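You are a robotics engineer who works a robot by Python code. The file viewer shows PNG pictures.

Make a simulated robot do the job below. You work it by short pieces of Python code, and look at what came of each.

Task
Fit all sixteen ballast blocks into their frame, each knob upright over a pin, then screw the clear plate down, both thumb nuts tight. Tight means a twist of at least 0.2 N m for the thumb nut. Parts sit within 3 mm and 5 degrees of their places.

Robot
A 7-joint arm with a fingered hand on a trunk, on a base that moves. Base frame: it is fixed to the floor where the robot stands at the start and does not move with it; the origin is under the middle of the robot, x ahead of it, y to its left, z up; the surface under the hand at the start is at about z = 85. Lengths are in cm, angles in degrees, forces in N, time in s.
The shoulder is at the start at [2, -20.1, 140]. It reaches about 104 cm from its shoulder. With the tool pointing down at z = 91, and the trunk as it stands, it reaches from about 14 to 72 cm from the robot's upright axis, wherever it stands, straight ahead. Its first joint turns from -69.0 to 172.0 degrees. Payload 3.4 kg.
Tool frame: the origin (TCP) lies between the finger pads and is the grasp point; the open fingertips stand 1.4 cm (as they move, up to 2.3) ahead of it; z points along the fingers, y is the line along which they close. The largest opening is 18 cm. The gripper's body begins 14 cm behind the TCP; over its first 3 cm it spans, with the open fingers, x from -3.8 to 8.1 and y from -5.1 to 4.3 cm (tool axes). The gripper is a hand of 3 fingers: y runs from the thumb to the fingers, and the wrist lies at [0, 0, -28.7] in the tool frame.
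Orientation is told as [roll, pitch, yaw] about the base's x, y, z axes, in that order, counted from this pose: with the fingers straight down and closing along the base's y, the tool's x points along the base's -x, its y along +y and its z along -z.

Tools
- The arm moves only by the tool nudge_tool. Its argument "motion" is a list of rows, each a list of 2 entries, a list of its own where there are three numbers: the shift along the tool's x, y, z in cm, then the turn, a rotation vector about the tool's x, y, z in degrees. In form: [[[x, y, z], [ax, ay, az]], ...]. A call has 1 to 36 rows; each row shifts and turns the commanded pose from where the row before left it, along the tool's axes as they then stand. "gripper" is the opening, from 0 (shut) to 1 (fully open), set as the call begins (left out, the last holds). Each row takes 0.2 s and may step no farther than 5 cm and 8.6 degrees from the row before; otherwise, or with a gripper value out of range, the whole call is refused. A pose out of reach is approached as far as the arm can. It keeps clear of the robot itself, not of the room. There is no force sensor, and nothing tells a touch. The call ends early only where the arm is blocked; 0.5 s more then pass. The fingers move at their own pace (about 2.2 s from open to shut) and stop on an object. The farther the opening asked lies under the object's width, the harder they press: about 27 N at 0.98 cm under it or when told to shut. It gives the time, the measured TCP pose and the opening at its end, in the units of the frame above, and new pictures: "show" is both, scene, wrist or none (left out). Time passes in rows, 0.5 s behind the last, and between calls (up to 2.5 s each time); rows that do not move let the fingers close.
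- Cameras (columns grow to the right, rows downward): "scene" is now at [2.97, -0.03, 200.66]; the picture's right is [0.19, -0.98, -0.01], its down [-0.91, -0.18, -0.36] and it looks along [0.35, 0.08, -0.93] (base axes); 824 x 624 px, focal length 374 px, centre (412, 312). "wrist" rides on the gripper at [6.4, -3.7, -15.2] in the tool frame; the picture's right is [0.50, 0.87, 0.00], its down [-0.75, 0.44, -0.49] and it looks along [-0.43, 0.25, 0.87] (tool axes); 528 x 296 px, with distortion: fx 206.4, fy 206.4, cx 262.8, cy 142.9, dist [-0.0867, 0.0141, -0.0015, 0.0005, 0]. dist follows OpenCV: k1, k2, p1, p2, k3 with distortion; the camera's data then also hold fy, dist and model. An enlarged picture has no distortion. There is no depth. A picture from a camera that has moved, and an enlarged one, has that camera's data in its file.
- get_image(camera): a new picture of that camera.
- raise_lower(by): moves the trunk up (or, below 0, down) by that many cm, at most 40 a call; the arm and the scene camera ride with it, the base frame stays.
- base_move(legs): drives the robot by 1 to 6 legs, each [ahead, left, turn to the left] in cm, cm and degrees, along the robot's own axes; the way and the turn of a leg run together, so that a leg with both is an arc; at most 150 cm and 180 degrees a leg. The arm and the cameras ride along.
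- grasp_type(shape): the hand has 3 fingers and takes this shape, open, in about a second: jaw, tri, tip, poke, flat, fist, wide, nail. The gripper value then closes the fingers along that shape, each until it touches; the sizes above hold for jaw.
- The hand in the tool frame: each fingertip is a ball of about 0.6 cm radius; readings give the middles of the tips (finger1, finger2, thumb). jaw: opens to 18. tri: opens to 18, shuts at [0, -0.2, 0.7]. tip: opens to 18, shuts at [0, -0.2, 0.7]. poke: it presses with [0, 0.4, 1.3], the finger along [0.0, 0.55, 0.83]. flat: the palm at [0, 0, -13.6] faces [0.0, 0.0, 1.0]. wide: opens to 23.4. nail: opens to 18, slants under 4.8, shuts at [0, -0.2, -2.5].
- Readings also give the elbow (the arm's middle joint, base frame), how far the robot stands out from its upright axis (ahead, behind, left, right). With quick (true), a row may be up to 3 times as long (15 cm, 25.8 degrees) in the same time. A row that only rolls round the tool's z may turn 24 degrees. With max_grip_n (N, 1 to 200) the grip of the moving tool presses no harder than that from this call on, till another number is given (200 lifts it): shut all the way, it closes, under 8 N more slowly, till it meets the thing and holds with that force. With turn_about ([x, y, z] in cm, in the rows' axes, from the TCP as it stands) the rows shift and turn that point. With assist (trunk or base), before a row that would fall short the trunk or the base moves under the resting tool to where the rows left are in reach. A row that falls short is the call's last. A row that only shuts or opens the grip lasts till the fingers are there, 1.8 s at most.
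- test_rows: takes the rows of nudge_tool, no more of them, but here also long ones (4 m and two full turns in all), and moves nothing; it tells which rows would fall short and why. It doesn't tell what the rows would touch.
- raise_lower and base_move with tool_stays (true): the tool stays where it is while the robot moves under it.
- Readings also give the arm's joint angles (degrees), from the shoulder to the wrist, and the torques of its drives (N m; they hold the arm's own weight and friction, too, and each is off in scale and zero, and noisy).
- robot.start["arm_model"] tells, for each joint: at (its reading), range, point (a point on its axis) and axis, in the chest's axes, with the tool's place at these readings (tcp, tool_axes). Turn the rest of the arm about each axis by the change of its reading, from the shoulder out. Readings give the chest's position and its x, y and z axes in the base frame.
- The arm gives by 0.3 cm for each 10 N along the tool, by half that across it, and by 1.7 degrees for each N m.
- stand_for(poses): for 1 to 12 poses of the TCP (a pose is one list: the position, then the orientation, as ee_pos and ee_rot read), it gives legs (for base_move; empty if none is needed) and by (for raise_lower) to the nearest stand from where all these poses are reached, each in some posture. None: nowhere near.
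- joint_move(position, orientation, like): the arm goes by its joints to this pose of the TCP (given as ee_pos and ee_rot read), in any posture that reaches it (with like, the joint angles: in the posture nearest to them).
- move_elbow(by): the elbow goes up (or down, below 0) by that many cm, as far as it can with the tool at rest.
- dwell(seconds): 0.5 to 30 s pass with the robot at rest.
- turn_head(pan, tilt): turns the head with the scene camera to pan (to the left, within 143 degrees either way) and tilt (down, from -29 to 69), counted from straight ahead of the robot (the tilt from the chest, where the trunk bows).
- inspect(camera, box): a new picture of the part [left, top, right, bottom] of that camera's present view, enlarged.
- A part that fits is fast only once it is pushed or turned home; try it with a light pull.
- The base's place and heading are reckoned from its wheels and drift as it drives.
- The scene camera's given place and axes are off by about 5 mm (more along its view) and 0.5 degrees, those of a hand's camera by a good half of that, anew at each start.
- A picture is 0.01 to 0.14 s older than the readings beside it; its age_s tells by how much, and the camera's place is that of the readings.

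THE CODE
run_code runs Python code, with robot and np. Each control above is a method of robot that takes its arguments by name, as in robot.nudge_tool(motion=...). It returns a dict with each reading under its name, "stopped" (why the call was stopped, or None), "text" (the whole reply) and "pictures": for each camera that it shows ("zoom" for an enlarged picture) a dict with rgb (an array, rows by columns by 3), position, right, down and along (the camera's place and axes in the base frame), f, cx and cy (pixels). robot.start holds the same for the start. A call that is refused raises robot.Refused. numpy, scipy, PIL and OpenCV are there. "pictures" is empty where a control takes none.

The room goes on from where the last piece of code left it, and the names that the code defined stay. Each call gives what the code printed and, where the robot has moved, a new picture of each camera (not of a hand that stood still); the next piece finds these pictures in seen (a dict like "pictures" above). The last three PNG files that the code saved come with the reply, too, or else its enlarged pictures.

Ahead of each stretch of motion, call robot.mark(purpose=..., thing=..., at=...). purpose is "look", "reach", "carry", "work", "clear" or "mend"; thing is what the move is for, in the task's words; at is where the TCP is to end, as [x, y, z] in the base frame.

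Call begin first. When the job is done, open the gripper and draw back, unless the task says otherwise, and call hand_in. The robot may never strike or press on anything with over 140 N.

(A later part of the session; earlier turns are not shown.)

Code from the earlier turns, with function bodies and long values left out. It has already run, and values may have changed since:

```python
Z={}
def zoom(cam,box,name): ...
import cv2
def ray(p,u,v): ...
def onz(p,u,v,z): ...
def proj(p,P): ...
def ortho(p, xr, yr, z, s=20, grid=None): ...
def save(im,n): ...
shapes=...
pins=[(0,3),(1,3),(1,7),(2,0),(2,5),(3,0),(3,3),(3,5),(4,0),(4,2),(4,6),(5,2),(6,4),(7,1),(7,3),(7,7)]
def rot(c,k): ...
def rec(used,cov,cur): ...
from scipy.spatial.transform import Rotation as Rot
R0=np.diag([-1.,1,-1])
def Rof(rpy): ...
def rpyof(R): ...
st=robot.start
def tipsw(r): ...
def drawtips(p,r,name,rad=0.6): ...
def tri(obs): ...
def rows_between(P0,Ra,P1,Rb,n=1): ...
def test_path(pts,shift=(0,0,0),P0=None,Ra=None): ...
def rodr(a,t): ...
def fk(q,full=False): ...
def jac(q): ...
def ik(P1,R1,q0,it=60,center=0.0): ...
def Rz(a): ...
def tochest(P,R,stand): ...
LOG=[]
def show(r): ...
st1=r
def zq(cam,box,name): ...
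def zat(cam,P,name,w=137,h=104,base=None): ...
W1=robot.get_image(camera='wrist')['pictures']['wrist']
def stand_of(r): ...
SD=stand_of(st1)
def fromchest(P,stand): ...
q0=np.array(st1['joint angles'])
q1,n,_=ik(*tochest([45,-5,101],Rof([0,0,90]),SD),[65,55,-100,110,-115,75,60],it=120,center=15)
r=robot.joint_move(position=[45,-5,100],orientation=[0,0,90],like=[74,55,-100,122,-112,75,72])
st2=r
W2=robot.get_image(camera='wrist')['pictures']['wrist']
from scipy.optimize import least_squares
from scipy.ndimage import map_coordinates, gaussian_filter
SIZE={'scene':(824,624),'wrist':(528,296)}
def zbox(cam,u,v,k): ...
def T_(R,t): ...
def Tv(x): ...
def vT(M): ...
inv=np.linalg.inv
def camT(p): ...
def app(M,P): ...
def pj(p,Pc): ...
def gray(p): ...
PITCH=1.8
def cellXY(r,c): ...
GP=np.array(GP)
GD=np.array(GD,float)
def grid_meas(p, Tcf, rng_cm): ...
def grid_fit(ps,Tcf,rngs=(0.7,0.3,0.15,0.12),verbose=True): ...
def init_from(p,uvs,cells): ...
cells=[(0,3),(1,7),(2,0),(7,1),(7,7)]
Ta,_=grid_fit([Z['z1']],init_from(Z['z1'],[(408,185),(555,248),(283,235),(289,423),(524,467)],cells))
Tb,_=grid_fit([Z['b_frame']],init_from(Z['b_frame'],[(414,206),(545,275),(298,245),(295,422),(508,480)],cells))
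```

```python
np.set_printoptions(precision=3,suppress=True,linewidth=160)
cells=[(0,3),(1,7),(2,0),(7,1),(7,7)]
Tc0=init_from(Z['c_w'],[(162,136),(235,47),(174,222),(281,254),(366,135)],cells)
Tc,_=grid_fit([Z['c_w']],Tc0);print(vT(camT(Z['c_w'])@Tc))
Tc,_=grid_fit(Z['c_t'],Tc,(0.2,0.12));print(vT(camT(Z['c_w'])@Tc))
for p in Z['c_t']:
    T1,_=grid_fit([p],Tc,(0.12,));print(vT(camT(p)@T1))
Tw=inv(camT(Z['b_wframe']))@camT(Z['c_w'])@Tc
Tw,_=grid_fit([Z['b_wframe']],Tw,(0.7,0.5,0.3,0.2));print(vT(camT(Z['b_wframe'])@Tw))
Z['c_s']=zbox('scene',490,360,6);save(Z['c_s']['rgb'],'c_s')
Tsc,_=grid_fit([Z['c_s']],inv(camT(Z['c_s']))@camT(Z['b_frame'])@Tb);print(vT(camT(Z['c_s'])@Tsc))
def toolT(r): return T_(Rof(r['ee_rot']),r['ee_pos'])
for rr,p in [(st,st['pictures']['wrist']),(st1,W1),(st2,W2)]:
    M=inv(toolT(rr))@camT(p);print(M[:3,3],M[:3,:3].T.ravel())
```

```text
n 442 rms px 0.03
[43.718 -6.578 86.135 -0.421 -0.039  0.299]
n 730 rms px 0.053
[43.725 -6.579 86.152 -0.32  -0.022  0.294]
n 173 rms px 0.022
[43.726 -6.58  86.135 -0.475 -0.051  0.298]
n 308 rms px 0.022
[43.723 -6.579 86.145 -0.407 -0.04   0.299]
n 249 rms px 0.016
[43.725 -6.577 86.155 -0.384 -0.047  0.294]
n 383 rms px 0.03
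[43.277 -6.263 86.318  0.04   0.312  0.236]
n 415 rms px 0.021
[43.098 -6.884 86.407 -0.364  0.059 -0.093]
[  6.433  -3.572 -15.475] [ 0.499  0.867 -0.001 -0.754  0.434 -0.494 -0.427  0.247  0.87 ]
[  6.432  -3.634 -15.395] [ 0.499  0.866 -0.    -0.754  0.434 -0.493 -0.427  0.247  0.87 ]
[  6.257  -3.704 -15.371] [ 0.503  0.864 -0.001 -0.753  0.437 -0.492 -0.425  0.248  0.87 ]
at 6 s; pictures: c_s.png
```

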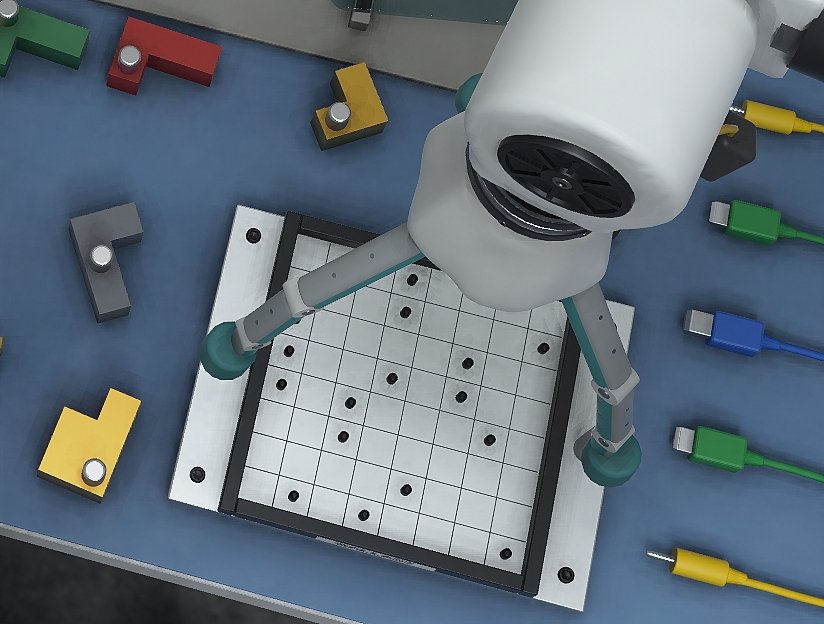

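```python
Z['c_b']=[zbox('wrist',u,v,4) for u,v in [(225,165),(215,225),(150,130),(165,70),(160,185),(45,140),(310,25)]]
# camera poses in frame coordinates
def fixcam(ps,Tcf):
    for p in ps: p['Tcf']=Tcf
fixcam([Z[k] for k in ['z1','z2','z3','z4','z5']],Ta)
fixcam([Z[k] for k in ['b_frame','b_near','b_far','b_plate']],Tb)
fixcam(Z['c_b']+Z['c_t']+[Z['c_w']],Tc);fixcam([Z['b_wframe'],Z['b_wplate']],Tw)
def outline(cells):
    # corners (frame units of pitch), CCW; X=-row, Y=-col
    S={(-a,-b) for a,b in cells};E={}
    for x,y in S:
        if (x,y-1) not in S: E[(x-.5,y-.5)]=(x+.5,y-.5)
        if (x+1,y) not in S: E[(x+.5,y-.5)]=(x+.5,y+.5)
        if (x,y+1) not in S: E[(x+.5,y+.5)]=(x-.5,y+.5)
        if (x-1,y) not in S: E[(x-.5,y+.5)]=(x-.5,y-.5)
    p=next(iter(E));L=[p]
    while E[L[-1]]!=p: L.append(E[L[-1]])
    L=np.array(L);V=[];O=[]
    for i in range(len(L)):
        a=L[i]-L[i-1];b=L[(i+1)%len(L)]-L[i]
        if abs(a[0]*b[1]-a[1]*b[0])>.1: V.append(L[i]);O.append(np.array([-a[1],a[0]])+np.array([-b[1],b[0]]))
    return np.array(V)*PITCH,np.array(O)
G=dict(g=0.05,H=1.8,kr=0.6,kh=1.6,kc=0.1)
from matplotlib.path import Path as MPath
def poly(n,G): V,O=outline(shapes[n]);return V+O*G['g']
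def bedges(n,G,step=0.15):
    # origin: knob axis at the block's top
    V=poly(n,G);V0,_=outline(shapes[n]);P=[];D=[];K=[]
    for i in range(len(V)):
        a,b=V[i],V[(i+1)%len(V)];L=np.linalg.norm(V0[(i+1)%len(V)]-V0[i]);d=(b-a)/np.linalg.norm(b-a)
        for t in np.arange(0.25,L-0.24,step)/L:
            q=a+(b-a)*t;P+=[[*q,0],[*q,-G['H']]];D+=[[*d,0]]*2;K+=[0,1]
        for t in np.linspace(.15,.85,8): P.append([*a,-G['H']*t]);D.append([0,0,1]);K.append(2)
    return np.array(P),np.array(D,float),np.array(K)
def visible(n,G,P,C):
    V=MPath(poly(n,dict(G,g=G['g']+0.01)));d=C-P;d/=np.linalg.norm(d,axis=1)[:,None]
    s=np.r_[np.arange(0.06,1,0.04),np.arange(1,7,0.1)];Q=P[:,None]+s[None,:,None]*d[:,None]
    ins=V.contains_points(Q[...,:2].reshape(-1,2)).reshape(Q.shape[:2])&(Q[...,2]<0)&(Q[...,2]>-G['H'])
    kn=(np.hypot(Q[...,0],Q[...,1])<G['kr']+0.08)&(Q[...,2]>-0.05)&(Q[...,2]<G['kh']+0.08)
    return ~(ins|kn).any(1)
def col(p):
    if '_c' not in p: p['_c']=gaussian_filter(p['rgb'].astype(float),(0.6,0.6,0))
    return p['_c']
def edge_meas(p,Tco,P,D,rng_cm,mask=None,thr=3.0):
    Pc=app(Tco,P);uv=pj(p,Pc);t=pj(p,app(Tco,P+0.05*D))-uv;t/=np.linalg.norm(t,axis=1)[:,None]+1e-9;n=np.c_[-t[:,1],t[:,0]]
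    H,W=p['rgb'].shape[:2];sc=p['f']/np.median(Pc[:,2]);L=max(2.5,rng_cm*sc)
    ok=(uv[:,0]>L+3)&(uv[:,0]<W-L-4)&(uv[:,1]>L+3)&(uv[:,1]<H-L-4)&(Pc[:,2]>1)
    if mask is not None:
        ok[ok]&=~mask[np.round(uv[ok,1]).astype(int),np.round(uv[ok,0]).astype(int)]
    idx=np.where(ok)[0]
    if len(idx)==0: return idx,np.zeros((0,2)),np.zeros((0,2))
    s=np.arange(-int(L)-1,int(L)+1.01,0.5);c=col(p);prof=0
    for a in np.linspace(-0.06,0.06,3)*sc:
        X=uv[idx,None]+s[None,:,None]*n[idx,None]+a*t[idx,None]
        prof=prof+np.stack([map_coordinates(c[...,k],[X[...,1],X[...,0]],order=1,mode='nearest') for k in range(3)],-1)/3
    gr=np.linalg.norm(prof[:,4:]-prof[:,:-4],axis=2)/2;sm=s[2:-2]
    m=np.argmax(gr*np.exp(-0.5*(sm/L)**2),1);good=(m>0)&(m<gr.shape[1]-1);m=np.clip(m,1,gr.shape[1]-2);ar=np.arange(len(m))
    a,b,cc=gr[ar,m-1],gr[ar,m],gr[ar,m+1];off=np.clip(0.5*(a-cc)/np.minimum(a-2*b+cc,-1e-6),-1,1)*0.5+sm[m]
    good&=b>thr
    return idx[good],(uv[idx]+off[:,None]*n[idx])[good],n[idx][good]
def drawblock(im,p,Tco,n,G,color=(255,0,255)):
    P,D,K=bedges(n,G,0.1);v=visible(n,G,P,inv(Tco)[:3,3]);a=np.linspace(0,2*np.pi,30)
    P=np.vstack([P[v],np.c_[G['kr']*np.cos(a),G['kr']*np.sin(a),a*0+G['kh']]])
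    for u in pj(p,app(Tco,P)):
        if 0<=u[0]<im.shape[1]-1 and 0<=u[1]<im.shape[0]-1: im[int(round(u[1])),int(round(u[0]))]=color
# first guesses, from the rectified pictures at z=86.5 (knob foot)
g0={'redS':(58.55,37.45,7),'goldU':(60.5,31.75,-15),'goldO':(61.75,26.2,-14),'greyS':(72.7,22.6,-7),'greenL1':(58.25,18.3,-4),'redL':(57.3,11.3,-4),'goldV':(57.1,-0.25,29),'greyI':(44.6,34.15,-5),'yelL1':(52.1,21.5,-42),'greenZ':(44.45,25.45,0),'greyL':(46.2,10.0,30),'yelU':(36.05,35.55,14),'redV':(36.0,29.9,0),'greenL2':(36.2,22.35,0),'yelL2':(39.9,14.75,4),'yelP':(35.3,7.7,-5)}
FA=camT(Z['z1'])@Ta
BL={}
for n,(x,y,a) in g0.items():
    C=inv(Ta)[:3,3];Q=app(inv(FA),[x,y,86.5]);Q=C+(Q-C)*(1.2-C[2])/(Q[2]-C[2]);BL[n]=np.array([Q[0],Q[1],a])
G['zt']=1.2
def blockT(b,G): return T_(Rz(b[2]),[b[0],b[1],G['zt']])
def overlay(p,names=None):
    im=p['rgb'].copy()
    for n in names or BL: drawblock(im,p,p['Tcf']@blockT(BL[n],G),n,G)
    return im
save(overlay(Z['b_near']),'ov1');save(np.vstack([overlay(Z['c_b'][0]),overlay(Z['c_b'][1]),overlay(Z['c_b'][3])]),'ov2')
```

```text
Traceback (most recent call last):
  File "code20", line 25, in <module>
    from matplotlib.path import Path as MPath
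ModuleNotFoundError: No module named 'matplotlib'
at 6 s; pictures: 056_zoom.png, 057_zoom.png, 058_zoom.png
```

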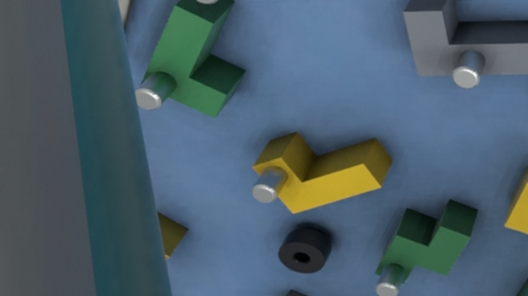

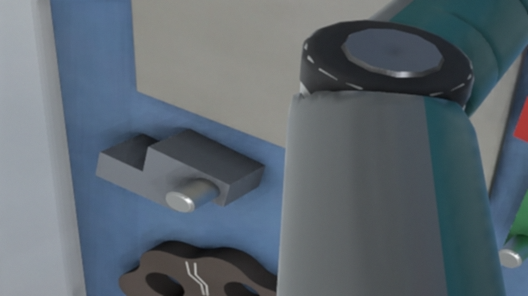

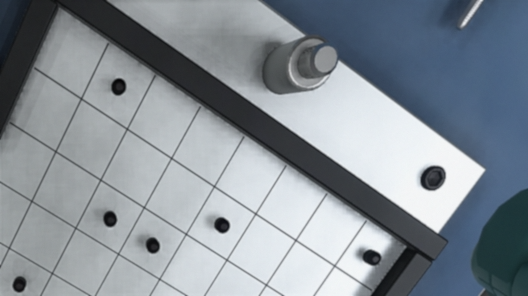

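```python
def inpoly(V,Q):
    x=Q[...,0];y=Q[...,1];ins=np.zeros(x.shape,bool)
    for i in range(len(V)):
        a,b=V[i],V[(i+1)%len(V)]
        if abs(a[1]-b[1])<1e-9: continue
        ins^=((a[1]>y)!=(b[1]>y))&(x<(b[0]-a[0])*(y-a[1])/(b[1]-a[1])+a[0])
    return ins
def poly(n,G): V,O=outline(shapes[n]);return V+O*G['g']
def bedges(n,G,step=0.15):
    V=poly(n,G);V0,_=outline(shapes[n]);P=[];D=[];K=[]
    for i in range(len(V)):
        a,b=V[i],V[(i+1)%len(V)];L=np.linalg.norm(V0[(i+1)%len(V)]-V0[i]);d=(b-a)/np.linalg.norm(b-a)
        for t in np.arange(0.25,L-0.24,step)/L:
            q=a+(b-a)*t;P+=[[*q,0],[*q,-G['H']]];D+=[[*d,0]]*2;K+=[0,1]
        for t in np.linspace(.15,.85,8): P.append([*a,-G['H']*t]);D.append([0,0,1]);K.append(2)
    return np.array(P),np.array(D,float),np.array(K)
SS=np.r_[np.arange(0.06,1,0.04),np.arange(1,7,0.1)]
def blocked(n,G,P,C,grow=0.01):
    V=poly(n,dict(G,g=G['g']-grow));d=C-P;d/=np.linalg.norm(d,axis=1)[:,None]
    Q=P[:,None]+SS[None,:,None]*d[:,None]
    ins=inpoly(V,Q)&(Q[...,2]<max(grow,0))&(Q[...,2]>-G['H'])
    kn=(np.hypot(Q[...,0],Q[...,1])<G['kr']+0.08)&(Q[...,2]>-0.05)&(Q[...,2]<G['kh']+0.08)
    return (ins|kn).any(1)
def visible(n,G,P,C): return ~blocked(n,G,P,C,-0.005)
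def col(p):
    if '_c' not in p: p['_c']=gaussian_filter(p['rgb'].astype(np.float32),(0.6,0.6,0))
    return p['_c']
def edge_meas(p,Tco,P,D,rng_cm,mask=None,thr=3.0):
    Pc=app(Tco,P);uv=pj(p,Pc);t=pj(p,app(Tco,P+0.05*D))-uv;t/=np.linalg.norm(t,axis=1)[:,None]+1e-9;n=np.c_[-t[:,1],t[:,0]]
    H,W=p['rgb'].shape[:2];sc=p['f']/abs(np.median(Pc[:,2]));L=max(2.5,rng_cm*sc)
    ok=(uv[:,0]>L+3)&(uv[:,0]<W-L-4)&(uv[:,1]>L+3)&(uv[:,1]<H-L-4)&(Pc[:,2]>1)
    if mask is not None:
        ok[ok]&=~mask[np.round(uv[ok,1]).astype(int),np.round(uv[ok,0]).astype(int)]
    idx=np.where(ok)[0]
    if len(idx)==0: return idx,np.zeros((0,2)),np.zeros((0,2))
    s=np.arange(-int(L)-1,int(L)+1.01,0.5);c=col(p);prof=0
    for a in np.linspace(-0.06,0.06,3)*sc:
        X=uv[idx,None]+s[None,:,None]*n[idx,None]+a*t[idx,None]
        prof=prof+np.stack([map_coordinates(c[...,k],[X[...,1],X[...,0]],order=1,mode='nearest') for k in range(3)],-1)/3
    gr=np.linalg.norm(prof[:,4:]-prof[:,:-4],axis=2)/2;sm=s[2:-2]
    m=np.argmax(gr*np.exp(-0.5*(sm/L)**2),1);good=(m>0)&(m<gr.shape[1]-1);m=np.clip(m,1,gr.shape[1]-2);ar=np.arange(len(m))
    a,b,cc=gr[ar,m-1],gr[ar,m],gr[ar,m+1];off=np.clip(0.5*(a-cc)/np.minimum(a-2*b+cc,-1e-6),-1,1)*0.5+sm[m]
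    good&=b>thr
    return idx[good],(uv[idx]+off[:,None]*n[idx])[good],n[idx][good]
def dots(im,uv,color):
    for u in uv:
        if 0<=u[0]<im.shape[1]-1 and 0<=u[1]<im.shape[0]-1: im[int(round(u[1])),int(round(u[0]))]=color
def drawblock(im,p,Tco,n,G,color=(255,0,255)):
    P,D,K=bedges(n,G,0.1);v=visible(n,G,P,inv(Tco)[:3,3]);a=np.linspace(0,2*np.pi,30)
    P=np.vstack([P[v],np.c_[G['kr']*np.cos(a),G['kr']*np.sin(a),a*0+G['kh']]]);Pc=app(Tco,P)
    dots(im,pj(p,Pc[Pc[:,2]>1]),color)
g0={'redS':(58.55,37.45,7),'goldU':(60.5,31.75,-15),'goldO':(61.75,26.2,-14),'greyS':(72.7,22.6,-7),'greenL1':(58.25,18.3,-4),'redL':(57.3,11.3,-4),'goldV':(57.1,-0.25,29),'greyI':(44.6,34.15,-5),'yelL1':(52.1,21.5,-42),'greenZ':(44.45,25.45,0),'greyL':(46.2,10.0,30),'yelU':(36.05,35.55,14),'redV':(36.0,29.9,0),'greenL2':(36.2,22.35,0),'yelL2':(39.9,14.75,4),'yelP':(35.3,7.7,-5)}
FA=camT(Z['z1'])@Ta
BL={}
for n,(x,y,a) in g0.items():
    C=inv(Ta)[:3,3];Q=app(inv(FA),[x,y,86.5]);Q=C+(Q-C)*(1.2-C[2])/(Q[2]-C[2]);BL[n]=np.array([Q[0],Q[1],a])
G['zt']=1.2
def blockT(b,G): return T_(Rz(b[2]),[b[0],b[1],G['zt']])
def overlay(p,names=None):
    im=p['rgb'].copy()
    for n in names or BL: drawblock(im,p,p['Tcf']@blockT(BL[n],G),n,G)
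    return im
save(overlay(Z['b_near']),'ov1');save(np.vstack([overlay(Z['c_b'][0]),overlay(Z['c_b'][1]),overlay(Z['c_b'][3])]),'ov2')
```

```text
at 6 s; pictures: ov1.png, ov2.png
```

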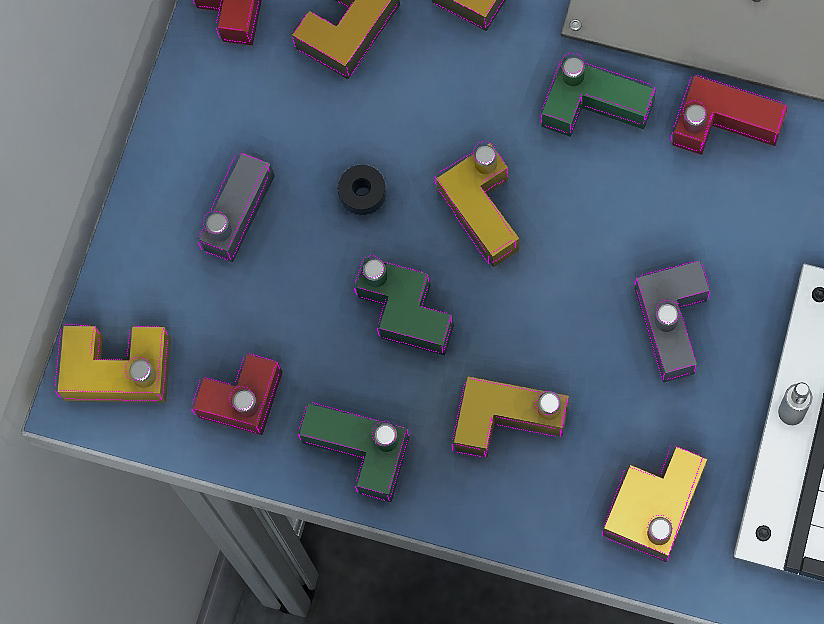

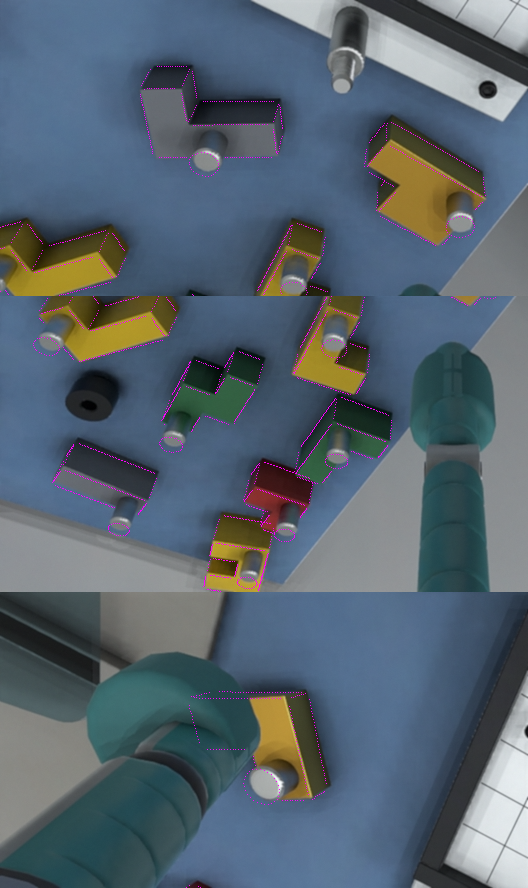

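```python
views={'a':[Z[k] for k in ['z1','z2','z3','z4']],'b':[Z[k] for k in ['b_frame','b_near','b_far','b_plate']],'c':Z['c_b'][:5]+Z['c_t']}
TV={'a':Ta,'b':Tb,'c':Tc};names=list(shapes)
def tealmask(p,dil=3):
    hsv=cv2.cvtColor(p['rgb'],cv2.COLOR_RGB2HSV);m=((hsv[...,0]>=80)&(hsv[...,0]<=99)&(hsv[...,1]>70)).astype(np.uint8)
    m=cv2.morphologyEx(m,cv2.MORPH_OPEN,np.ones((5,5),np.uint8));return cv2.dilate(m,np.ones((2*dil+1,2*dil+1),np.uint8))>0
for rg in (0.3,0.2,0.1,0.08):
    MM=[];GM=[]
    for k,ps in views.items():
        for p in ps:
            m=grid_meas(p,TV[k],0.12)
            if len(m[0])>20: GM.append((k,p,m))
            mk=tealmask(p) if k=='c' else None
            for n in names:
                Tco=TV[k]@blockT(BL[n],G);P,D,K=bedges(n,G,0.25);v=np.where(visible(n,G,P,inv(Tco)[:3,3]))[0]
                idx,uv,nn=edge_meas(p,Tco,P[v],D[v],rg,mk)
                if len(idx)>8: MM.append((k,p,n,v[idx],uv,nn))
    def unpack(x):
        tv={k:TV[k]@Tv(x[6*i:6*i+6]) for i,k in enumerate('abc')};g=dict(G,g=G['g']+x[18],H=G['H']+x[19],zt=G['zt']+x[20])
        return tv,g,{n:BL[n]+x[21+3*i:24+3*i] for i,n in enumerate(names)}
    P0={n:bedges(n,G,0.25)[0] for n in names};Pg={n:bedges(n,dict(G,g=G['g']+.01),0.25)[0]-P0[n] for n in names};Ph={n:bedges(n,dict(G,H=G['H']+.01),0.25)[0]-P0[n] for n in names}
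    def res(x):
        tv,g,bl=unpack(x);o=[((pj(p,app(tv[k],m[0]))-m[1])*m[2]).sum(1)*2 for k,p,m in GM]
        BT={n:blockT(bl[n],g) for n in names};PP={n:P0[n]+Pg[n]*x[18]*100+Ph[n]*x[19]*100 for n in names}
        o+=[((pj(p,app(tv[k]@BT[n],PP[n][ii]))-uv)*nn).sum(1) for k,p,n,ii,uv,nn in MM]
        return np.concatenate(o)
    s=least_squares(res,np.zeros(21+48),loss='cauchy',f_scale=1.0 if rg>0.15 else 0.3,max_nfev=15)
    TV,G,BL=unpack(s.x);print(rg,len(s.fun),np.median(abs(s.fun)),{k:round(v,3) for k,v in G.items()})
for k in 'abc':
    fixcam(views[k],TV[k]);print(k,vT(camT(views[k][0])@TV[k]))
fixcam(Z['c_b'],TV['c'])
for n in names: print(n,BL[n])
save(cv2.resize(overlay(Z['c_b'][0]),None,fx=2,fy=2,interpolation=cv2.INTER_NEAREST),'ov2')
```

```text
0.3 9783 0.16111392081458625 {'g': np.float64(0.05), 'H': np.float64(1.953), 'kr': 0.6, 'kh': 1.6, 'kc': 0.1, 'zt': np.float64(1.142)}
0.2 9842 0.13521152593432115 {'g': np.float64(0.048), 'H': np.float64(1.955), 'kr': 0.6, 'kh': 1.6, 'kc': 0.1, 'zt': np.float64(1.141)}
0.1 9934 0.12675631417592476 {'g': np.float64(0.048), 'H': np.float64(1.958), 'kr': 0.6, 'kh': 1.6, 'kc': 0.1, 'zt': np.float64(1.144)}
0.08 9936 0.12675151656689354 {'g': np.float64(0.048), 'H': np.float64(1.958), 'kr': 0.6, 'kh': 1.6, 'kc': 0.1, 'zt': np.float64(1.144)}
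a [43.099 -6.906 86.332 -0.335  0.166 -0.045]
b [43.101 -6.894 86.424 -0.376  0.098 -0.101]
c [43.725 -6.579 86.149 -0.301 -0.007  0.294]
redS [15.038 44.019  7.456]
goldU [ 16.986  38.388 -16.578]
goldO [ 18.228  32.874 -14.411]
greyS [29.141 29.256 -9.242]
greenL1 [14.642 24.988 -5.141]
redL [13.703 18.006 -4.105]
goldV [13.513  6.598 32.776]
greyI [ 1.228 40.735 -7.403]
yelL1 [  8.554  28.204 -39.541]
greenZ [ 1.004 32.069  0.009]
greyL [ 2.677 16.807 30.967]
yelU [-7.289 42.052 14.69 ]
redV [-7.39  36.459  0.159]
greenL2 [-7.167 29.029  1.078]
yelL2 [-3.393 21.465  4.308]
yelP [-8.095 14.483 -7.751]
at 6 s; pictures: ov2.png
```

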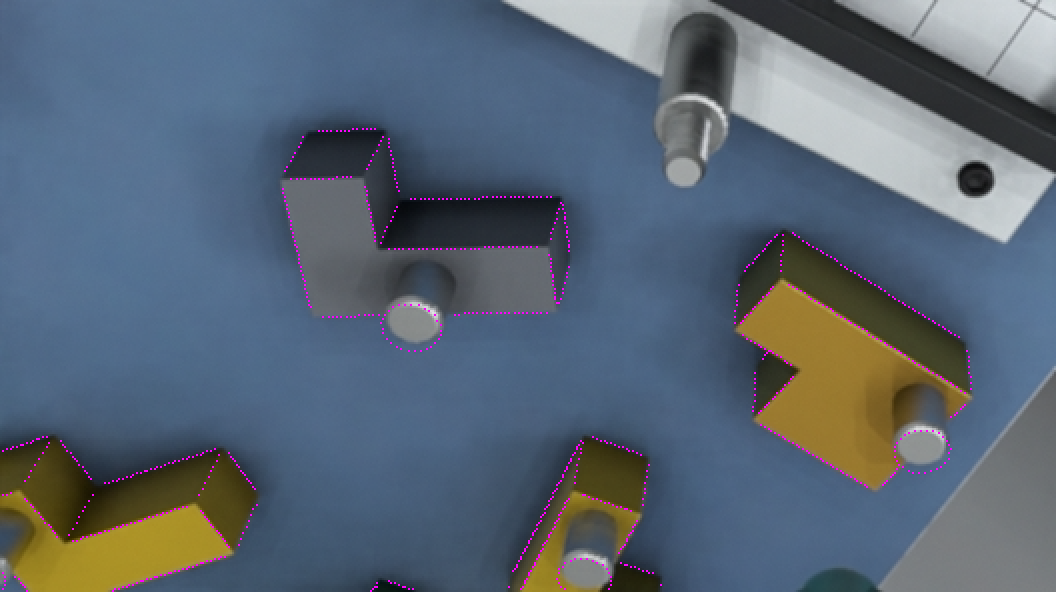

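```python
def rayF(p,u,v):
    Tfc=inv(p['Tcf']);d=Tfc[:3,:3]@np.array([(u-p['cx']+.5)/p['f'],(v-p['cy']+.5)/p['f'],1]);return Tfc[:3,3],d/np.linalg.norm(d)
def triF(obs):
    A=np.zeros((3,3));b=np.zeros(3)
    for p,u,v in obs:
        o,d=rayF(p,u,v);M=np.eye(3)-np.outer(d,d);A+=M;b+=M@o
    X=np.linalg.solve(A,b);return X,np.round([np.linalg.norm(np.cross(rayF(*o)[1],X-rayF(*o)[0])) for o in obs],3)
def onF(p,u,v,z): o,d=rayF(p,u,v);return o+d*(z-o[2])/d[2]
def circ(c,r,n=60): a=np.linspace(0,2*np.pi,n,endpoint=False);return np.c_[c[0]+r*np.cos(a),c[1]+r*np.sin(a),a*0+c[2]]
def ovl(p,Ps_,box=None,k=3,T=None):
    im=p['rgb'];T=p['Tcf'] if T is None else T
    box=box or (0,0,im.shape[1],im.shape[0]);box=[int(b) for b in box]
    im=cv2.resize(im[box[1]:box[3],box[0]:box[2]],None,fx=k,fy=k,interpolation=cv2.INTER_CUBIC)
    for P in Ps_: dots(im,(pj(p,app(T,P))-box[:2]+.5)*k-.5,(255,0,255))
    return im
print('studL',triF([(Z['c_b'][0],342,85.5),(Z['z1'],211,243),(Z['b_frame'],237,258)]))
print('studR',triF([(Z['c_b'][6],325,59),(Z['z1'],628,319),(Z['b_frame'],615,357)]))
print('knob',triF([(Z['c_b'][0],207,161),(Z['z1'],62,179),(Z['b_frame'],102,182)]))
print('wall corner',triF([(Z['c_t'][1],502,72),(Z['z1'],559,505),(Z['b_frame'],540,519)]))
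print('base corner',triF([(Z['c_b'][6],485,170),(Z['z1'],612,521),(Z['b_frame'],584,537)]))
G['kh']=1.4
PS=[circ([0,s*9.5,z],r) for s in(1,-1) for z,r in [(0,.7),(3.5,.7),(5.1,.4)]]+[circ([*cellXY(*c),z],0.22,24) for c in pins for z in (0,0.5)]
def rect(a,z): t=np.linspace(-a,a,200);return np.vstack([np.c_[t,t*0+s*a,t*0+z] for s in(1,-1)]+[np.c_[t*0+s*a,t,t*0+z] for s in(1,-1)])
PS+=[rect(7.25,0),rect(7.25,1.2),rect(8.05,1.2)]
save(ovl(Z['c_b'][6],PS,k=2),'ov1');save(ovl(Z['c_b'][0],PS,(250,0,528,140),k=4),'ov2');save(ovl(Z['c_t'][2],PS,k=2),'ov3')
```

```text
studL (array([-0.054,  9.398,  4.898]), array([0.023, 0.03 , 0.01 ]))
studR (array([-0.022, -9.423,  4.843]), array([0.02 , 0.029, 0.042]))
knob (array([ 2.633, 16.826,  2.505]), array([0.017, 0.047, 0.031]))
wall corner (array([-7.933, -7.995,  1.089]), array([0.022, 0.041, 0.055]))
base corner (array([ -7.958, -10.511,   0.009]), array([0.023, 0.035, 0.022]))
at 6 s; pictures: ov1.png, ov2.png, ov3.png
```

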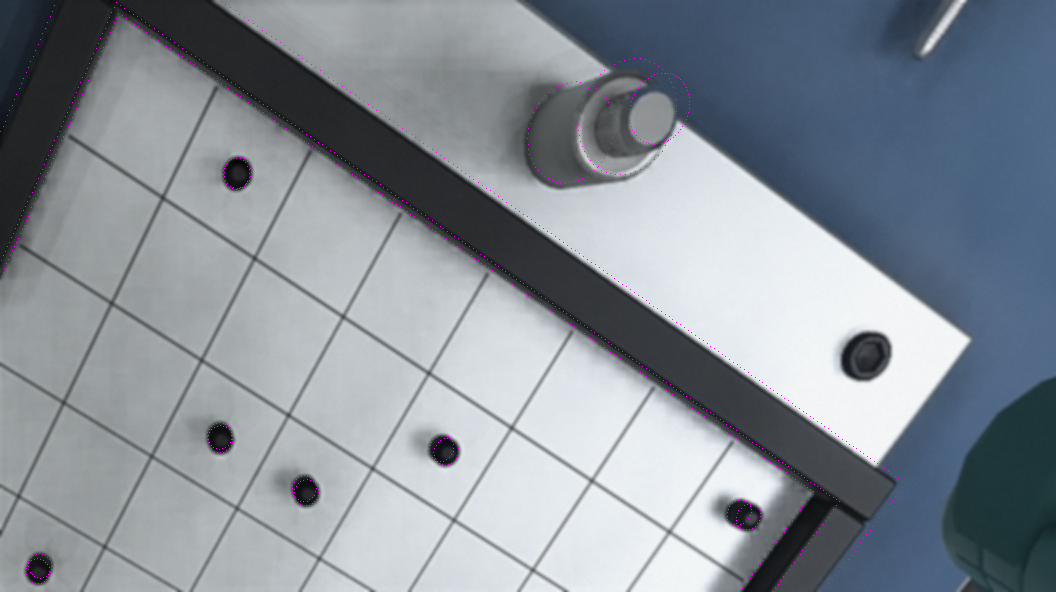

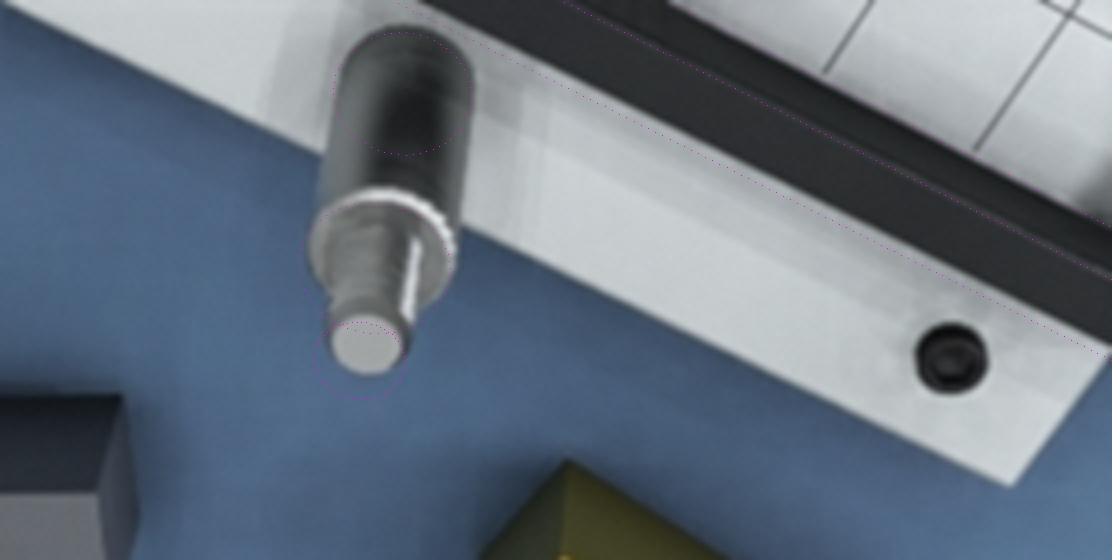

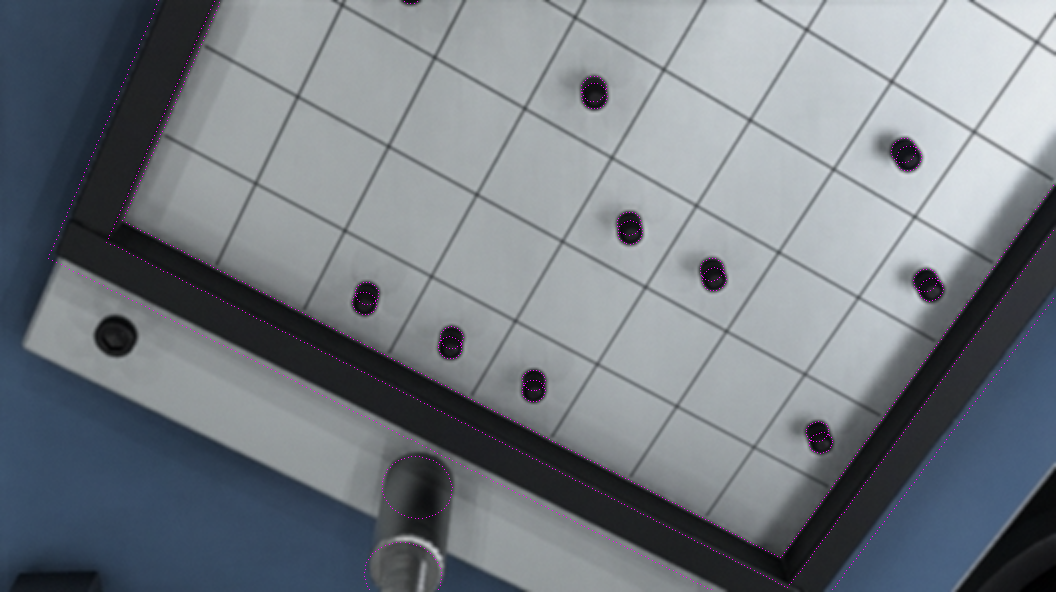

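```python
HE=[(camT(Z['b_wframe']),Tw),(camT(Z['c_w']),TV['c'])]
def solve_he(HE,verbose=True):
    def res(x):
        F=T_(Rz(x[9]),x[6:9])@Tv([0,0,0,x[10],x[11],0]);D=Tv(x[:6]);o=[x[:3]/0.25,x[3:6]/0.25,x[10:12]/0.05]
        for C,Tcf in HE:
            e=vT(inv(F)@C@D@Tcf);o+=[e[:3]/0.02,e[3:5]/0.08,e[5:]/0.03]
        return np.concatenate(o)
    s=least_squares(res,np.r_[np.zeros(6),43.5,-6.5,86.2,0,0,0],loss='soft_l1');x=s.x
    F=T_(Rz(x[9]),x[6:9])@Tv([0,0,0,x[10],x[11],0]);D=Tv(x[:6])
    if verbose:
        print('D',x[:6],'F',x[6:])
        for C,Tcf in HE[-8:]: print('   ',vT(inv(F)@C@D@Tcf))
    return D,F
DC,F=solve_he(HE)
MN=T_(camT(dict(right=[.5,.8660,0],down=[-.7535,.435,-.4929],along=[-.4269,.2465,.8701],position=[0,0,0]))[:3,:3],[6.38,-3.66,-15.38])
def handT(p): return camT(p)@inv(MN)
def decomp(R,near=150):
    # R = tilt @ Rz(psi) @ R0
    z=-R[:,2];ax=np.cross([0,0,1],z);s=np.linalg.norm(ax);tv=ax/s*np.arcsin(s) if s>1e-9 else np.zeros(3)
    M=Rot.from_rotvec(-tv).as_matrix()@R@R0.T;psi=np.degrees(np.arctan2(M[1,0],M[0,0]));psi=(psi-near+180)%360-180+near
    return psi,np.degrees(tv[:2])
def pose(P,psi,tilt=(0,0)): return T_(Rot.from_rotvec(np.radians([tilt[0],tilt[1],0])).as_matrix()@Rz(psi)@R0,P)
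def desc(T): psi,t=decomp(T[:3,:3]);return np.r_[T[:3,3],psi,t]
CMD=pose([45,-5,100],90)
def seg(Ta_,Tb_,up0=0,up1=0,v=4.0,w=8.0,ease=(1,1),nmin=1,rot=(0,1)):
    a=desc(Ta_);b=desc(Tb_);u=np.linspace(0,1,400)[:,None]
    c1=a[:3]+[0,0,up0] if up0 else a[:3]+(b[:3]-a[:3])/3;c2=b[:3]+[0,0,up1] if up1 else a[:3]+(b[:3]-a[:3])*2/3
    P=(1-u)**3*a[:3]+3*u*(1-u)**2*c1+3*u*u*(1-u)*c2+u**3*b[:3]
    ur=np.clip((u-rot[0])/(rot[1]-rot[0]),0,1);O=a[3:]+(b[3:]-a[3:])*ur
    ds=np.maximum(np.linalg.norm(np.diff(P,axis=0),axis=1)/v,np.linalg.norm(np.diff(O,axis=0),axis=1)/w)+1e-9
    S=np.r_[0,np.cumsum(ds)];L=S[-1]
    n=max(nmin,int(np.ceil(L)))
    while True:
        wt=np.ones(n);i=np.arange(n)
        if ease[0]: wt=np.minimum(wt,(i+1)/3)
        if ease[1]: wt=np.minimum(wt,(n-i)/3.5)
        if L/wt.sum()*wt.max()<=1.0: break
        n+=1
    ss=np.cumsum(wt)/wt.sum()*L;X=np.c_[P,O];X=np.stack([np.interp(ss,S,X[:,k]) for k in range(6)],1)
    return [pose(x[:3],x[3],x[4:]) for x in X]
def rows_of(Ts,T0):
    rows=[]
    for T in Ts: d=vT(inv(T0)@T);rows.append([[float(x) for x in d[:3]],[float(x) for x in d[3:]]]);T0=T
    return rows
def run(Ts,opening=None,grip=None,quiet=False):
    global CMD,LAST,WP,HAND
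    kw={}
    if opening is not None: kw['gripper']=float(opening/18.0)
    if grip is not None: kw['max_grip_n']=grip
    while Ts:
        part,Ts=Ts[:36],Ts[36:]
        r=robot.nudge_tool(motion=rows_of(part,CMD),**kw);CMD=part[-1];LAST=r;LOG.append(r)
        if r['stopped']: print('STOPPED',r['text']);break
    WP=robot.get_image(camera='wrist')['pictures']['wrist'];HAND=handT(WP)
    if not quiet:
        print('t',r['time_s'],'open',r['opening'],'cmd',desc(CMD),'hand-cmd',desc(HAND)-desc(CMD));print('   q',r['joint angles'],'tq',r['joint torques'],'tips',r['fingertips'],'trunk',r['trunk travel left (down, up)'][1])
    return r
print('now',desc(handT(W2))-desc(CMD))
kp=app(F,[*BL['greenZ'][:2],G['zt']+G['kh']]);print(kp)
tgt=pose(kp+[0,0,3.8],60)
Ts=seg(CMD,tgt,up1=4);print(len(Ts),robot.test_rows(motion=rows_of(Ts,CMD))['text'])
robot.mark(purpose="reach",thing="green Z ballast block",at=[float(x) for x in kp])
r=run(Ts,opening=3.0)
```

```text
D [-0.021  0.145  0.074 -0.213 -0.256 -0.057] F [43.725 -6.264 86.231  0.187 -0.008 -0.02 ]
    [-0.001  0.     0.058 -0.041  0.015 -0.029]
    [ 0.001 -0.    -0.058  0.017 -0.099  0.029]
now [ 0.079  0.104 -0.205 -0.218  0.036  0.021]
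[44.623 25.808 88.77 ]
11 every row is in reach
fingertips at the last pose, as now bent (base frame): [[36.3, 21.0, 91.9], [44.6, 35.4, 91.9], [52.9, 21.0, 91.9]]
t 9.1 open 2.86 cmd [44.623 25.808 92.57  60.     0.     0.   ] hand-cmd [ 0.117  0.127 -0.018 -0.007 -0.3    0.301]
   q [66.3, 5.2, -92.0, 93.0, -113.8, 87.7, 123.1] tq [18.66, -3.19, 8.55, 3.02, 0.72, -0.13, 0.11] tips [[1.96, 1.09, 0.82], [-1.93, 1.05, 0.81], [0.03, -2.15, 0.83]] trunk 3.7
at 9 s; pictures: scene, wrist
```

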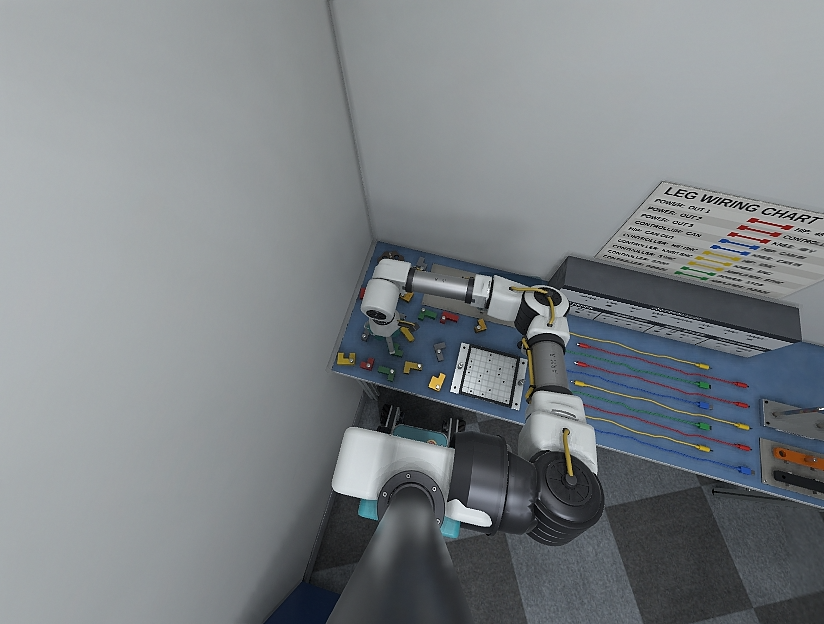

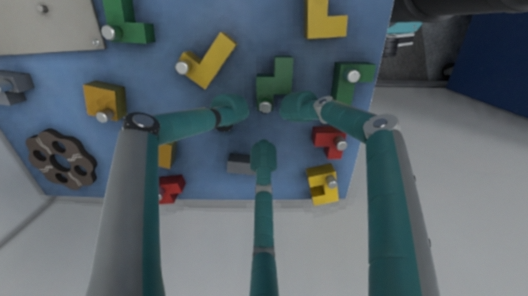

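```python
def tiles(spec): return [zbox('wrist',u,v,k) for u,v,k in spec]
def fit_blocks(ps,T,items,rngs=(0.35,0.2,0.1,0.07),masks=None,prior=None,verbose=True,kinds=(0,1,2),extra=None):
    # rigid fit of T (object->camera); items: list of (name, pose in the object frame)
    masks=masks or [tealmask(p) for p in ps];T0=T.copy()
    for rg in rngs:
        MM=[]
        for n,B in items:
            P,D,K=bedges(n,G,0.12);v=visible(n,G,P,inv(T@B)[:3,3])&np.isin(K,kinds)
            if extra is not None: v&=extra(n,B,P,K,T)
            P,D=P[v],D[v]
            if not len(P): continue
            for p,mk in zip(ps,masks):
                idx,uv,nn=edge_meas(p,T@B,P,D,rg,mk)
                if len(idx)>3: MM.append((p,app(B,P[idx]),uv,nn))
        def res(x):
            TT=T@Tv(x);o=[((pj(p,app(TT,P))-uv)*nn).sum(1) for p,P,uv,nn in MM]
            if prior is not None: o.append(np.repeat(vT(inv(T0)@TT)/prior/4,16))
            return np.concatenate(o)
        s=least_squares(res,np.zeros(6),loss='cauchy',f_scale=1.5 if rg>0.15 else 0.4);T=T@Tv(s.x)
    nd=sum(len(m[1]) for m in MM);f=s.fun[:nd]
    if verbose: print('n',nd,'med',np.round(np.median(abs(f)),2),'inl',np.round((abs(f)<0.7).mean(),2))
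    return T
d_t=tiles([(264,105,4),(200,60,4),(330,75,4),(335,150,4),(130,100,4),(200,165,4),(130,30,4),(320,30,4)])
def predTcf(p): return inv(camT(p)@DC)@F
ONTABLE=list(names)
Td=fit_blocks(d_t,predTcf(WP),[(n,blockT(BL[n],G)) for n in ONTABLE],rngs=(0.5,0.3,0.2,0.1,0.07));fixcam(d_t,Td)
print(vT(inv(F)@camT(WP)@DC@Td))
d6=zbox('wrist',264,125,3);d6['Tcf']=Td
def toolcam(): return inv(DC)@inv(MN)   # tool -> camera
im=cv2.resize(overlay(d6),None,fx=2,fy=2,interpolation=cv2.INTER_CUBIC)
for t in LAST['fingertips']:
    Pc=app(toolcam(),t);uv=pj(d6,Pc);cv2.circle(im,tuple(int(2*x+.5) for x in uv),int(2*0.6*d6['f']/Pc[2]),(255,0,0),1)
save(im,'ov1')
S=robot.get_image(camera='scene')['pictures']['scene'];save(zbox('scene',*proj(S,CMD[:3,3]+[0,0,8]),6)['rgb'],'ov2')
```

```text
n 1679 med 0.28 inl 0.84
[-0.015 -0.101  0.097 -0.069 -0.029  0.056]
at 9 s; pictures: ov1.png, ov2.png
```

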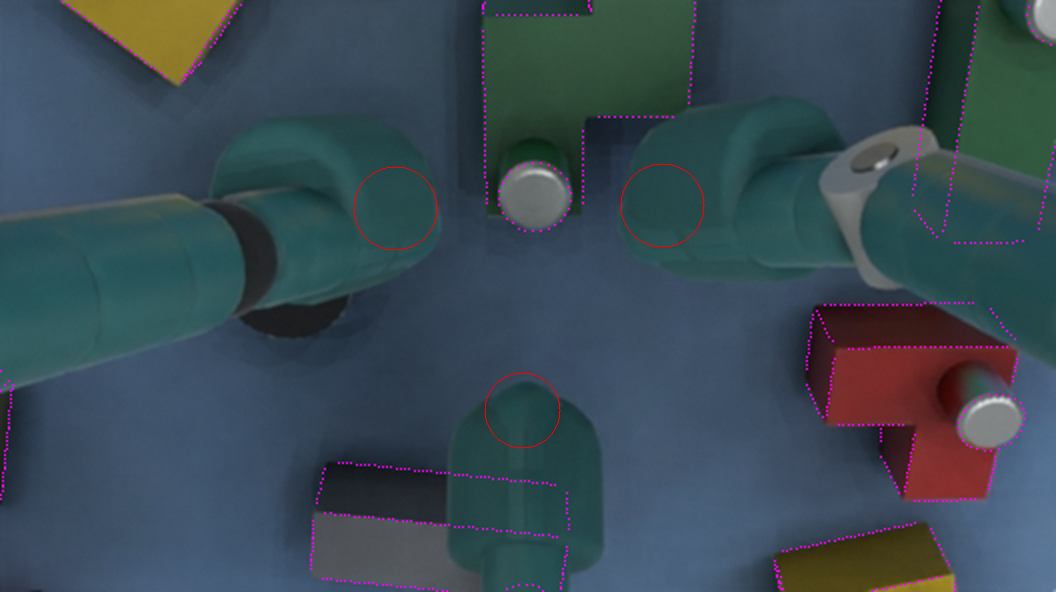

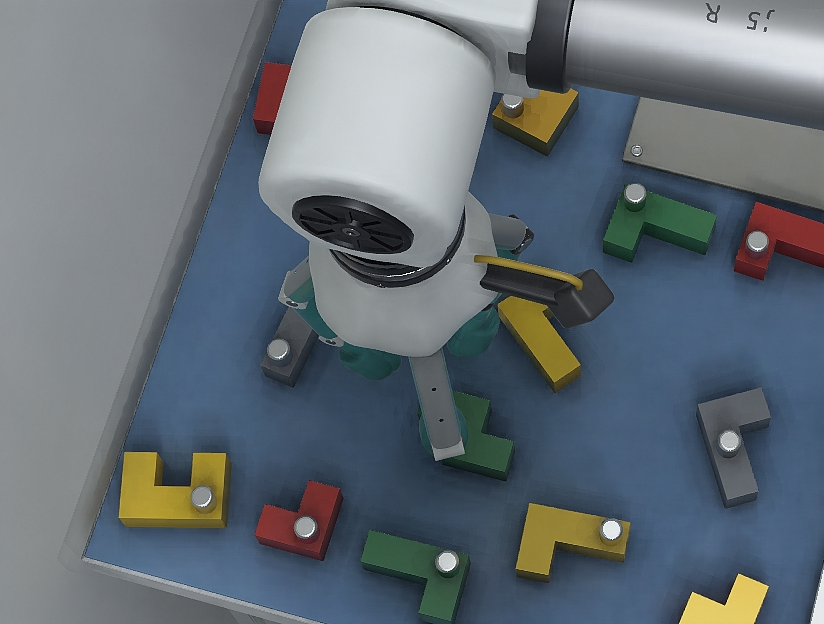

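```python
ft=tiles([(232,110,6),(298,108,6),(264,156,6)])
def enh(im):
    im=im.astype(np.float32);lo,hi=np.percentile(im,1),np.percentile(im,99);return np.clip((im-lo)/(hi-lo)*255,0,255).astype(np.uint8)
save(np.vstack([enh(p['rgb']) for p in ft]),'ov1')
fs=zbox('scene',*proj(S,CMD[:3,3]),10);save(enh(fs['rgb']),'ov2')
```

```text
at 9 s; pictures: ov1.png, ov2.png
```

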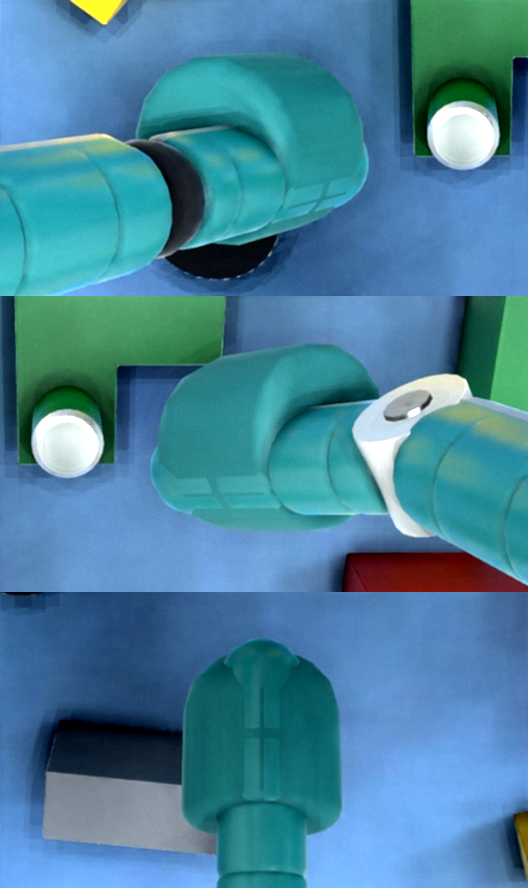

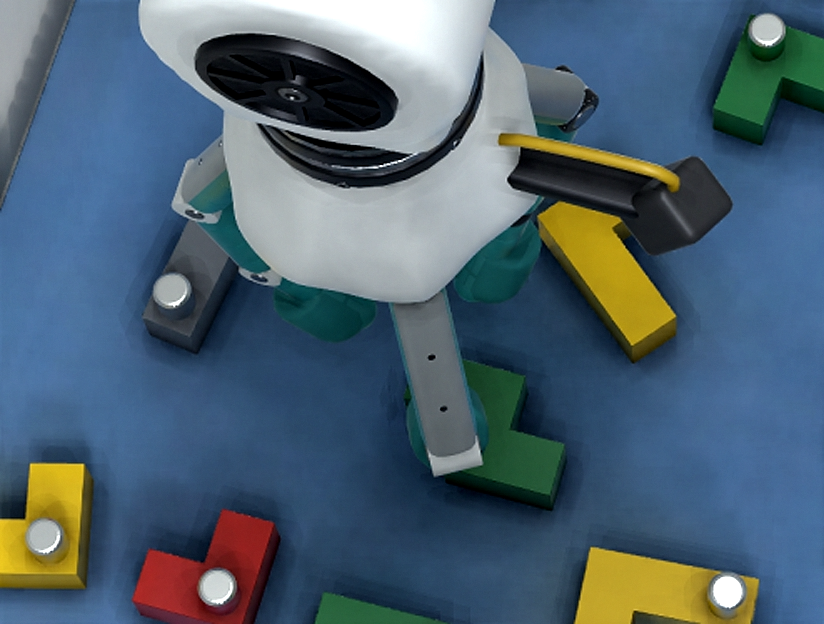

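```python
TCt=toolcam();Tct=inv(TCt)
def ray_tool(p,u,v):
    d=Tct[:3,:3]@np.array([(u-p['cx']+.5)/p['f'],(v-p['cy']+.5)/p['f'],1]);return Tct[:3,3],d
FD=[np.array([.866,.5,0]),np.array([-.866,.5,0]),np.array([0,-1.,0])]
def inplane(p,u,v,k,off):
    o,d=ray_tool(p,u,v);n=np.cross([0,0,1],FD[k]);n=n*np.sign(n@o);X=o+d*(off-o@n)/(d@n);return X@FD[k],X[2]
print('DIP',inplane(ft[1],408,404-296,0,0.75))
pp=zbox('wrist',380,124,4);print('PIP',inplane(pp,264,147,0,0.85));save(pp['rgb'],'ov2')
sil={2:(ft[0],[(137,130),(143,97),(165,68),(200,56),(250,54),(300,56),(335,72),(356,105),(364,140),(368,160),(360,185),(340,207),(300,226),(240,244)]),
 0:(ft[1],[(378,95),(365,68),(340,53),(305,48),(260,53),(215,66),(185,85),(165,115),(158,150),(151,172),(158,198),(180,214),(215,229),(260,234),(320,234),(350,222)]),
 1:(ft[2],[(265,47),(240,53),(225,65),(200,80),(185,115),(183,170),(183,220),(200,238),(325,238),(341,215),(340,160),(338,115),(325,80),(300,63),(285,52)])}
from scipy.spatial import ConvexHull
def bulb_local(b):
    # s along the link backwards, e to the back of the finger, w sideways
    R,e,s0,s1,rf=b;P=[]
    for t in np.linspace(0,np.pi/2,6):
        for a in np.linspace(0,2*np.pi,28,endpoint=False):
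            r=R-rf+rf*np.cos(t);P.append([s0+rf-rf*np.sin(t),e+r*np.cos(a),r*np.sin(a)])
            r=R-.3+.3*np.cos(t);P.append([s1-.3+.3*np.sin(t),e+r*np.cos(a),r*np.sin(a)])
    return np.array(P)
sph=np.random.RandomState(0).randn(600,3);sph*=0.6/np.linalg.norm(sph,axis=1)[:,None]
def bulb_tool(b,al,k,tip):
    al=np.radians(al);z=np.array([0,0,1.]);s=FD[k]*np.sin(al)-z*np.cos(al);e=FD[k]*np.cos(al)+z*np.sin(al);w=np.cross(z,FD[k])
    return np.array(tip)+bulb_local(b)@np.array([s,e,w])
def res(x):
    o=[]
    for k,(p,uv) in sil.items():
        tip=np.array(LAST['fingertips'][k])+x[6:9]
        h=ConvexHull(pj(p,app(TCt,np.vstack([bulb_tool(x[:5],x[5],k,tip),tip+sph]))))
        o+=list((np.array(uv)@h.equations[:,:2].T+h.equations[:,2]).max(1))
    return np.r_[o,x[6:9]*5]
s=least_squares(res,[1.2,.6,-.3,2,.7,45,0,0,0],diff_step=1e-3,x_scale=[1,1,1,1,1,30,1,1,1]);print(s.x,np.std(s.fun))
BP=s.x.copy();B=bulb_tool(BP[:5],BP[5],0,[0,0,0]);print('lowest',B[:,2].max(),'at radial',B[B[:,2].argmax()]@FD[0],'radial range',(B@FD[0]).min(),(B@FD[0]).max())
```

```text
DIP (np.float64(4.772179957069027), np.float64(-2.7402053600906697))
PIP (np.float64(6.153947421162151), np.float64(-7.844441382076674))
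[ 1.254  0.679 -0.856  2.125  1.362 32.294 -0.276  0.209  0.285] 3.6324917326557955
lowest 1.2359622338193288 at radial 0.8409265064578935 radial range -0.42365570900977967 2.6547290050687593
at 9 s; pictures: ov2.png
```

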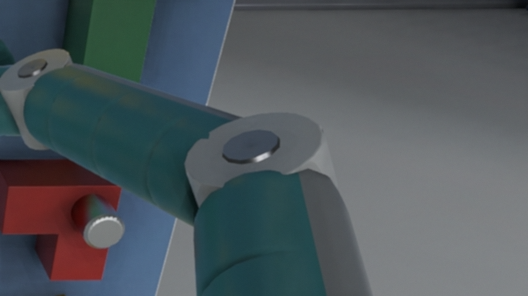

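```python
HE.append((camT(WP),Td));DC,F=solve_he(HE);TCt=toolcam()
obs=[(Z['w0'],st['fingertips'][0],(165,215)),(Z['w2'],st['fingertips'][2],(-20,30)),(Z['w1'],st['fingertips'][1],(235,305)),(Z['c_b'][1],st['fingertips'][1],(230,310)),(Z['c_b'][3],st['fingertips'][2],(-15,30)),
(ft[0],LAST['fingertips'][2],(-10,45)),(ft[1],LAST['fingertips'][0],(125,190)),(ft[2],LAST['fingertips'][1],(225,315))]
def ballpts(c,r,angs):
    z=c/np.linalg.norm(c);x=np.cross([0,1,0],z);x/=np.linalg.norm(x);y=np.cross(z,x);a=np.radians(angs)[:,None]
    return c+r*(np.cos(a)*x+np.sin(a)*y),-np.sin(a)*x+np.cos(a)*y
xb=np.array([0,0,0,0.6])
for rg in (0.3,0.2,0.1):
    MM=[]
    for p,t,(a0,a1) in obs:
        an=np.linspace(a0,a1,12);P,D=ballpts(app(TCt,np.array(t)+xb[:3]),xb[3],an);idx,uv,nn=edge_meas(p,np.eye(4),P,D,rg,thr=1.5);MM.append((p,t,an[idx],uv,nn))
    def res(x): return np.concatenate([((pj(p,ballpts(app(TCt,np.array(t)+x[:3]),x[3],an)[0])-uv)*nn).sum(1) for p,t,an,uv,nn in MM])
    s=least_squares(res,xb,loss='cauchy',f_scale=1);xb=s.x;print(xb,np.median(abs(s.fun)))
ims=[]
for p,t,an,uv,nn in MM:
    c=app(TCt,np.array(t)+xb[:3]);u=pj(p,c);w=int(1.1*p['f']/c[2]);im=cv2.copyMakeBorder(enh(p['rgb']),99,99,99,99,0);l,tp=int(u[0])-w,int(u[1])-w
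    im=cv2.resize(im[tp+99:tp+99+2*w,l+99:l+99+2*w],(260,260),interpolation=cv2.INTER_CUBIC);k=130/w
    dots(im,(pj(p,ballpts(c,xb[3],np.arange(0,360,5))[0])-[l,tp]+.5)*k-.5,(255,0,0));ims.append(im)
save(np.vstack([np.hstack(ims[:4]),np.hstack(ims[4:])]),'ov1')
```

```text
D [-0.049  0.143  0.052 -0.26  -0.223 -0.068] F [43.737 -6.265 86.315  0.238  0.    -0.023]
    [ 0.002  0.008  0.011 -0.004 -0.007 -0.054]
    [-0.005  0.015 -0.118  0.037 -0.053  0.005]
    [ 0.003 -0.096  0.011 -0.031 -0.003  0.031]
[-0.018  0.005 -0.402  0.63 ] 0.9945115434358281
[ 0.001  0.    -0.499  0.656] 0.7319956051789667
[ 0.007 -0.002 -0.509  0.658] 0.7110914138606192
at 9 s; pictures: ov1.png
```

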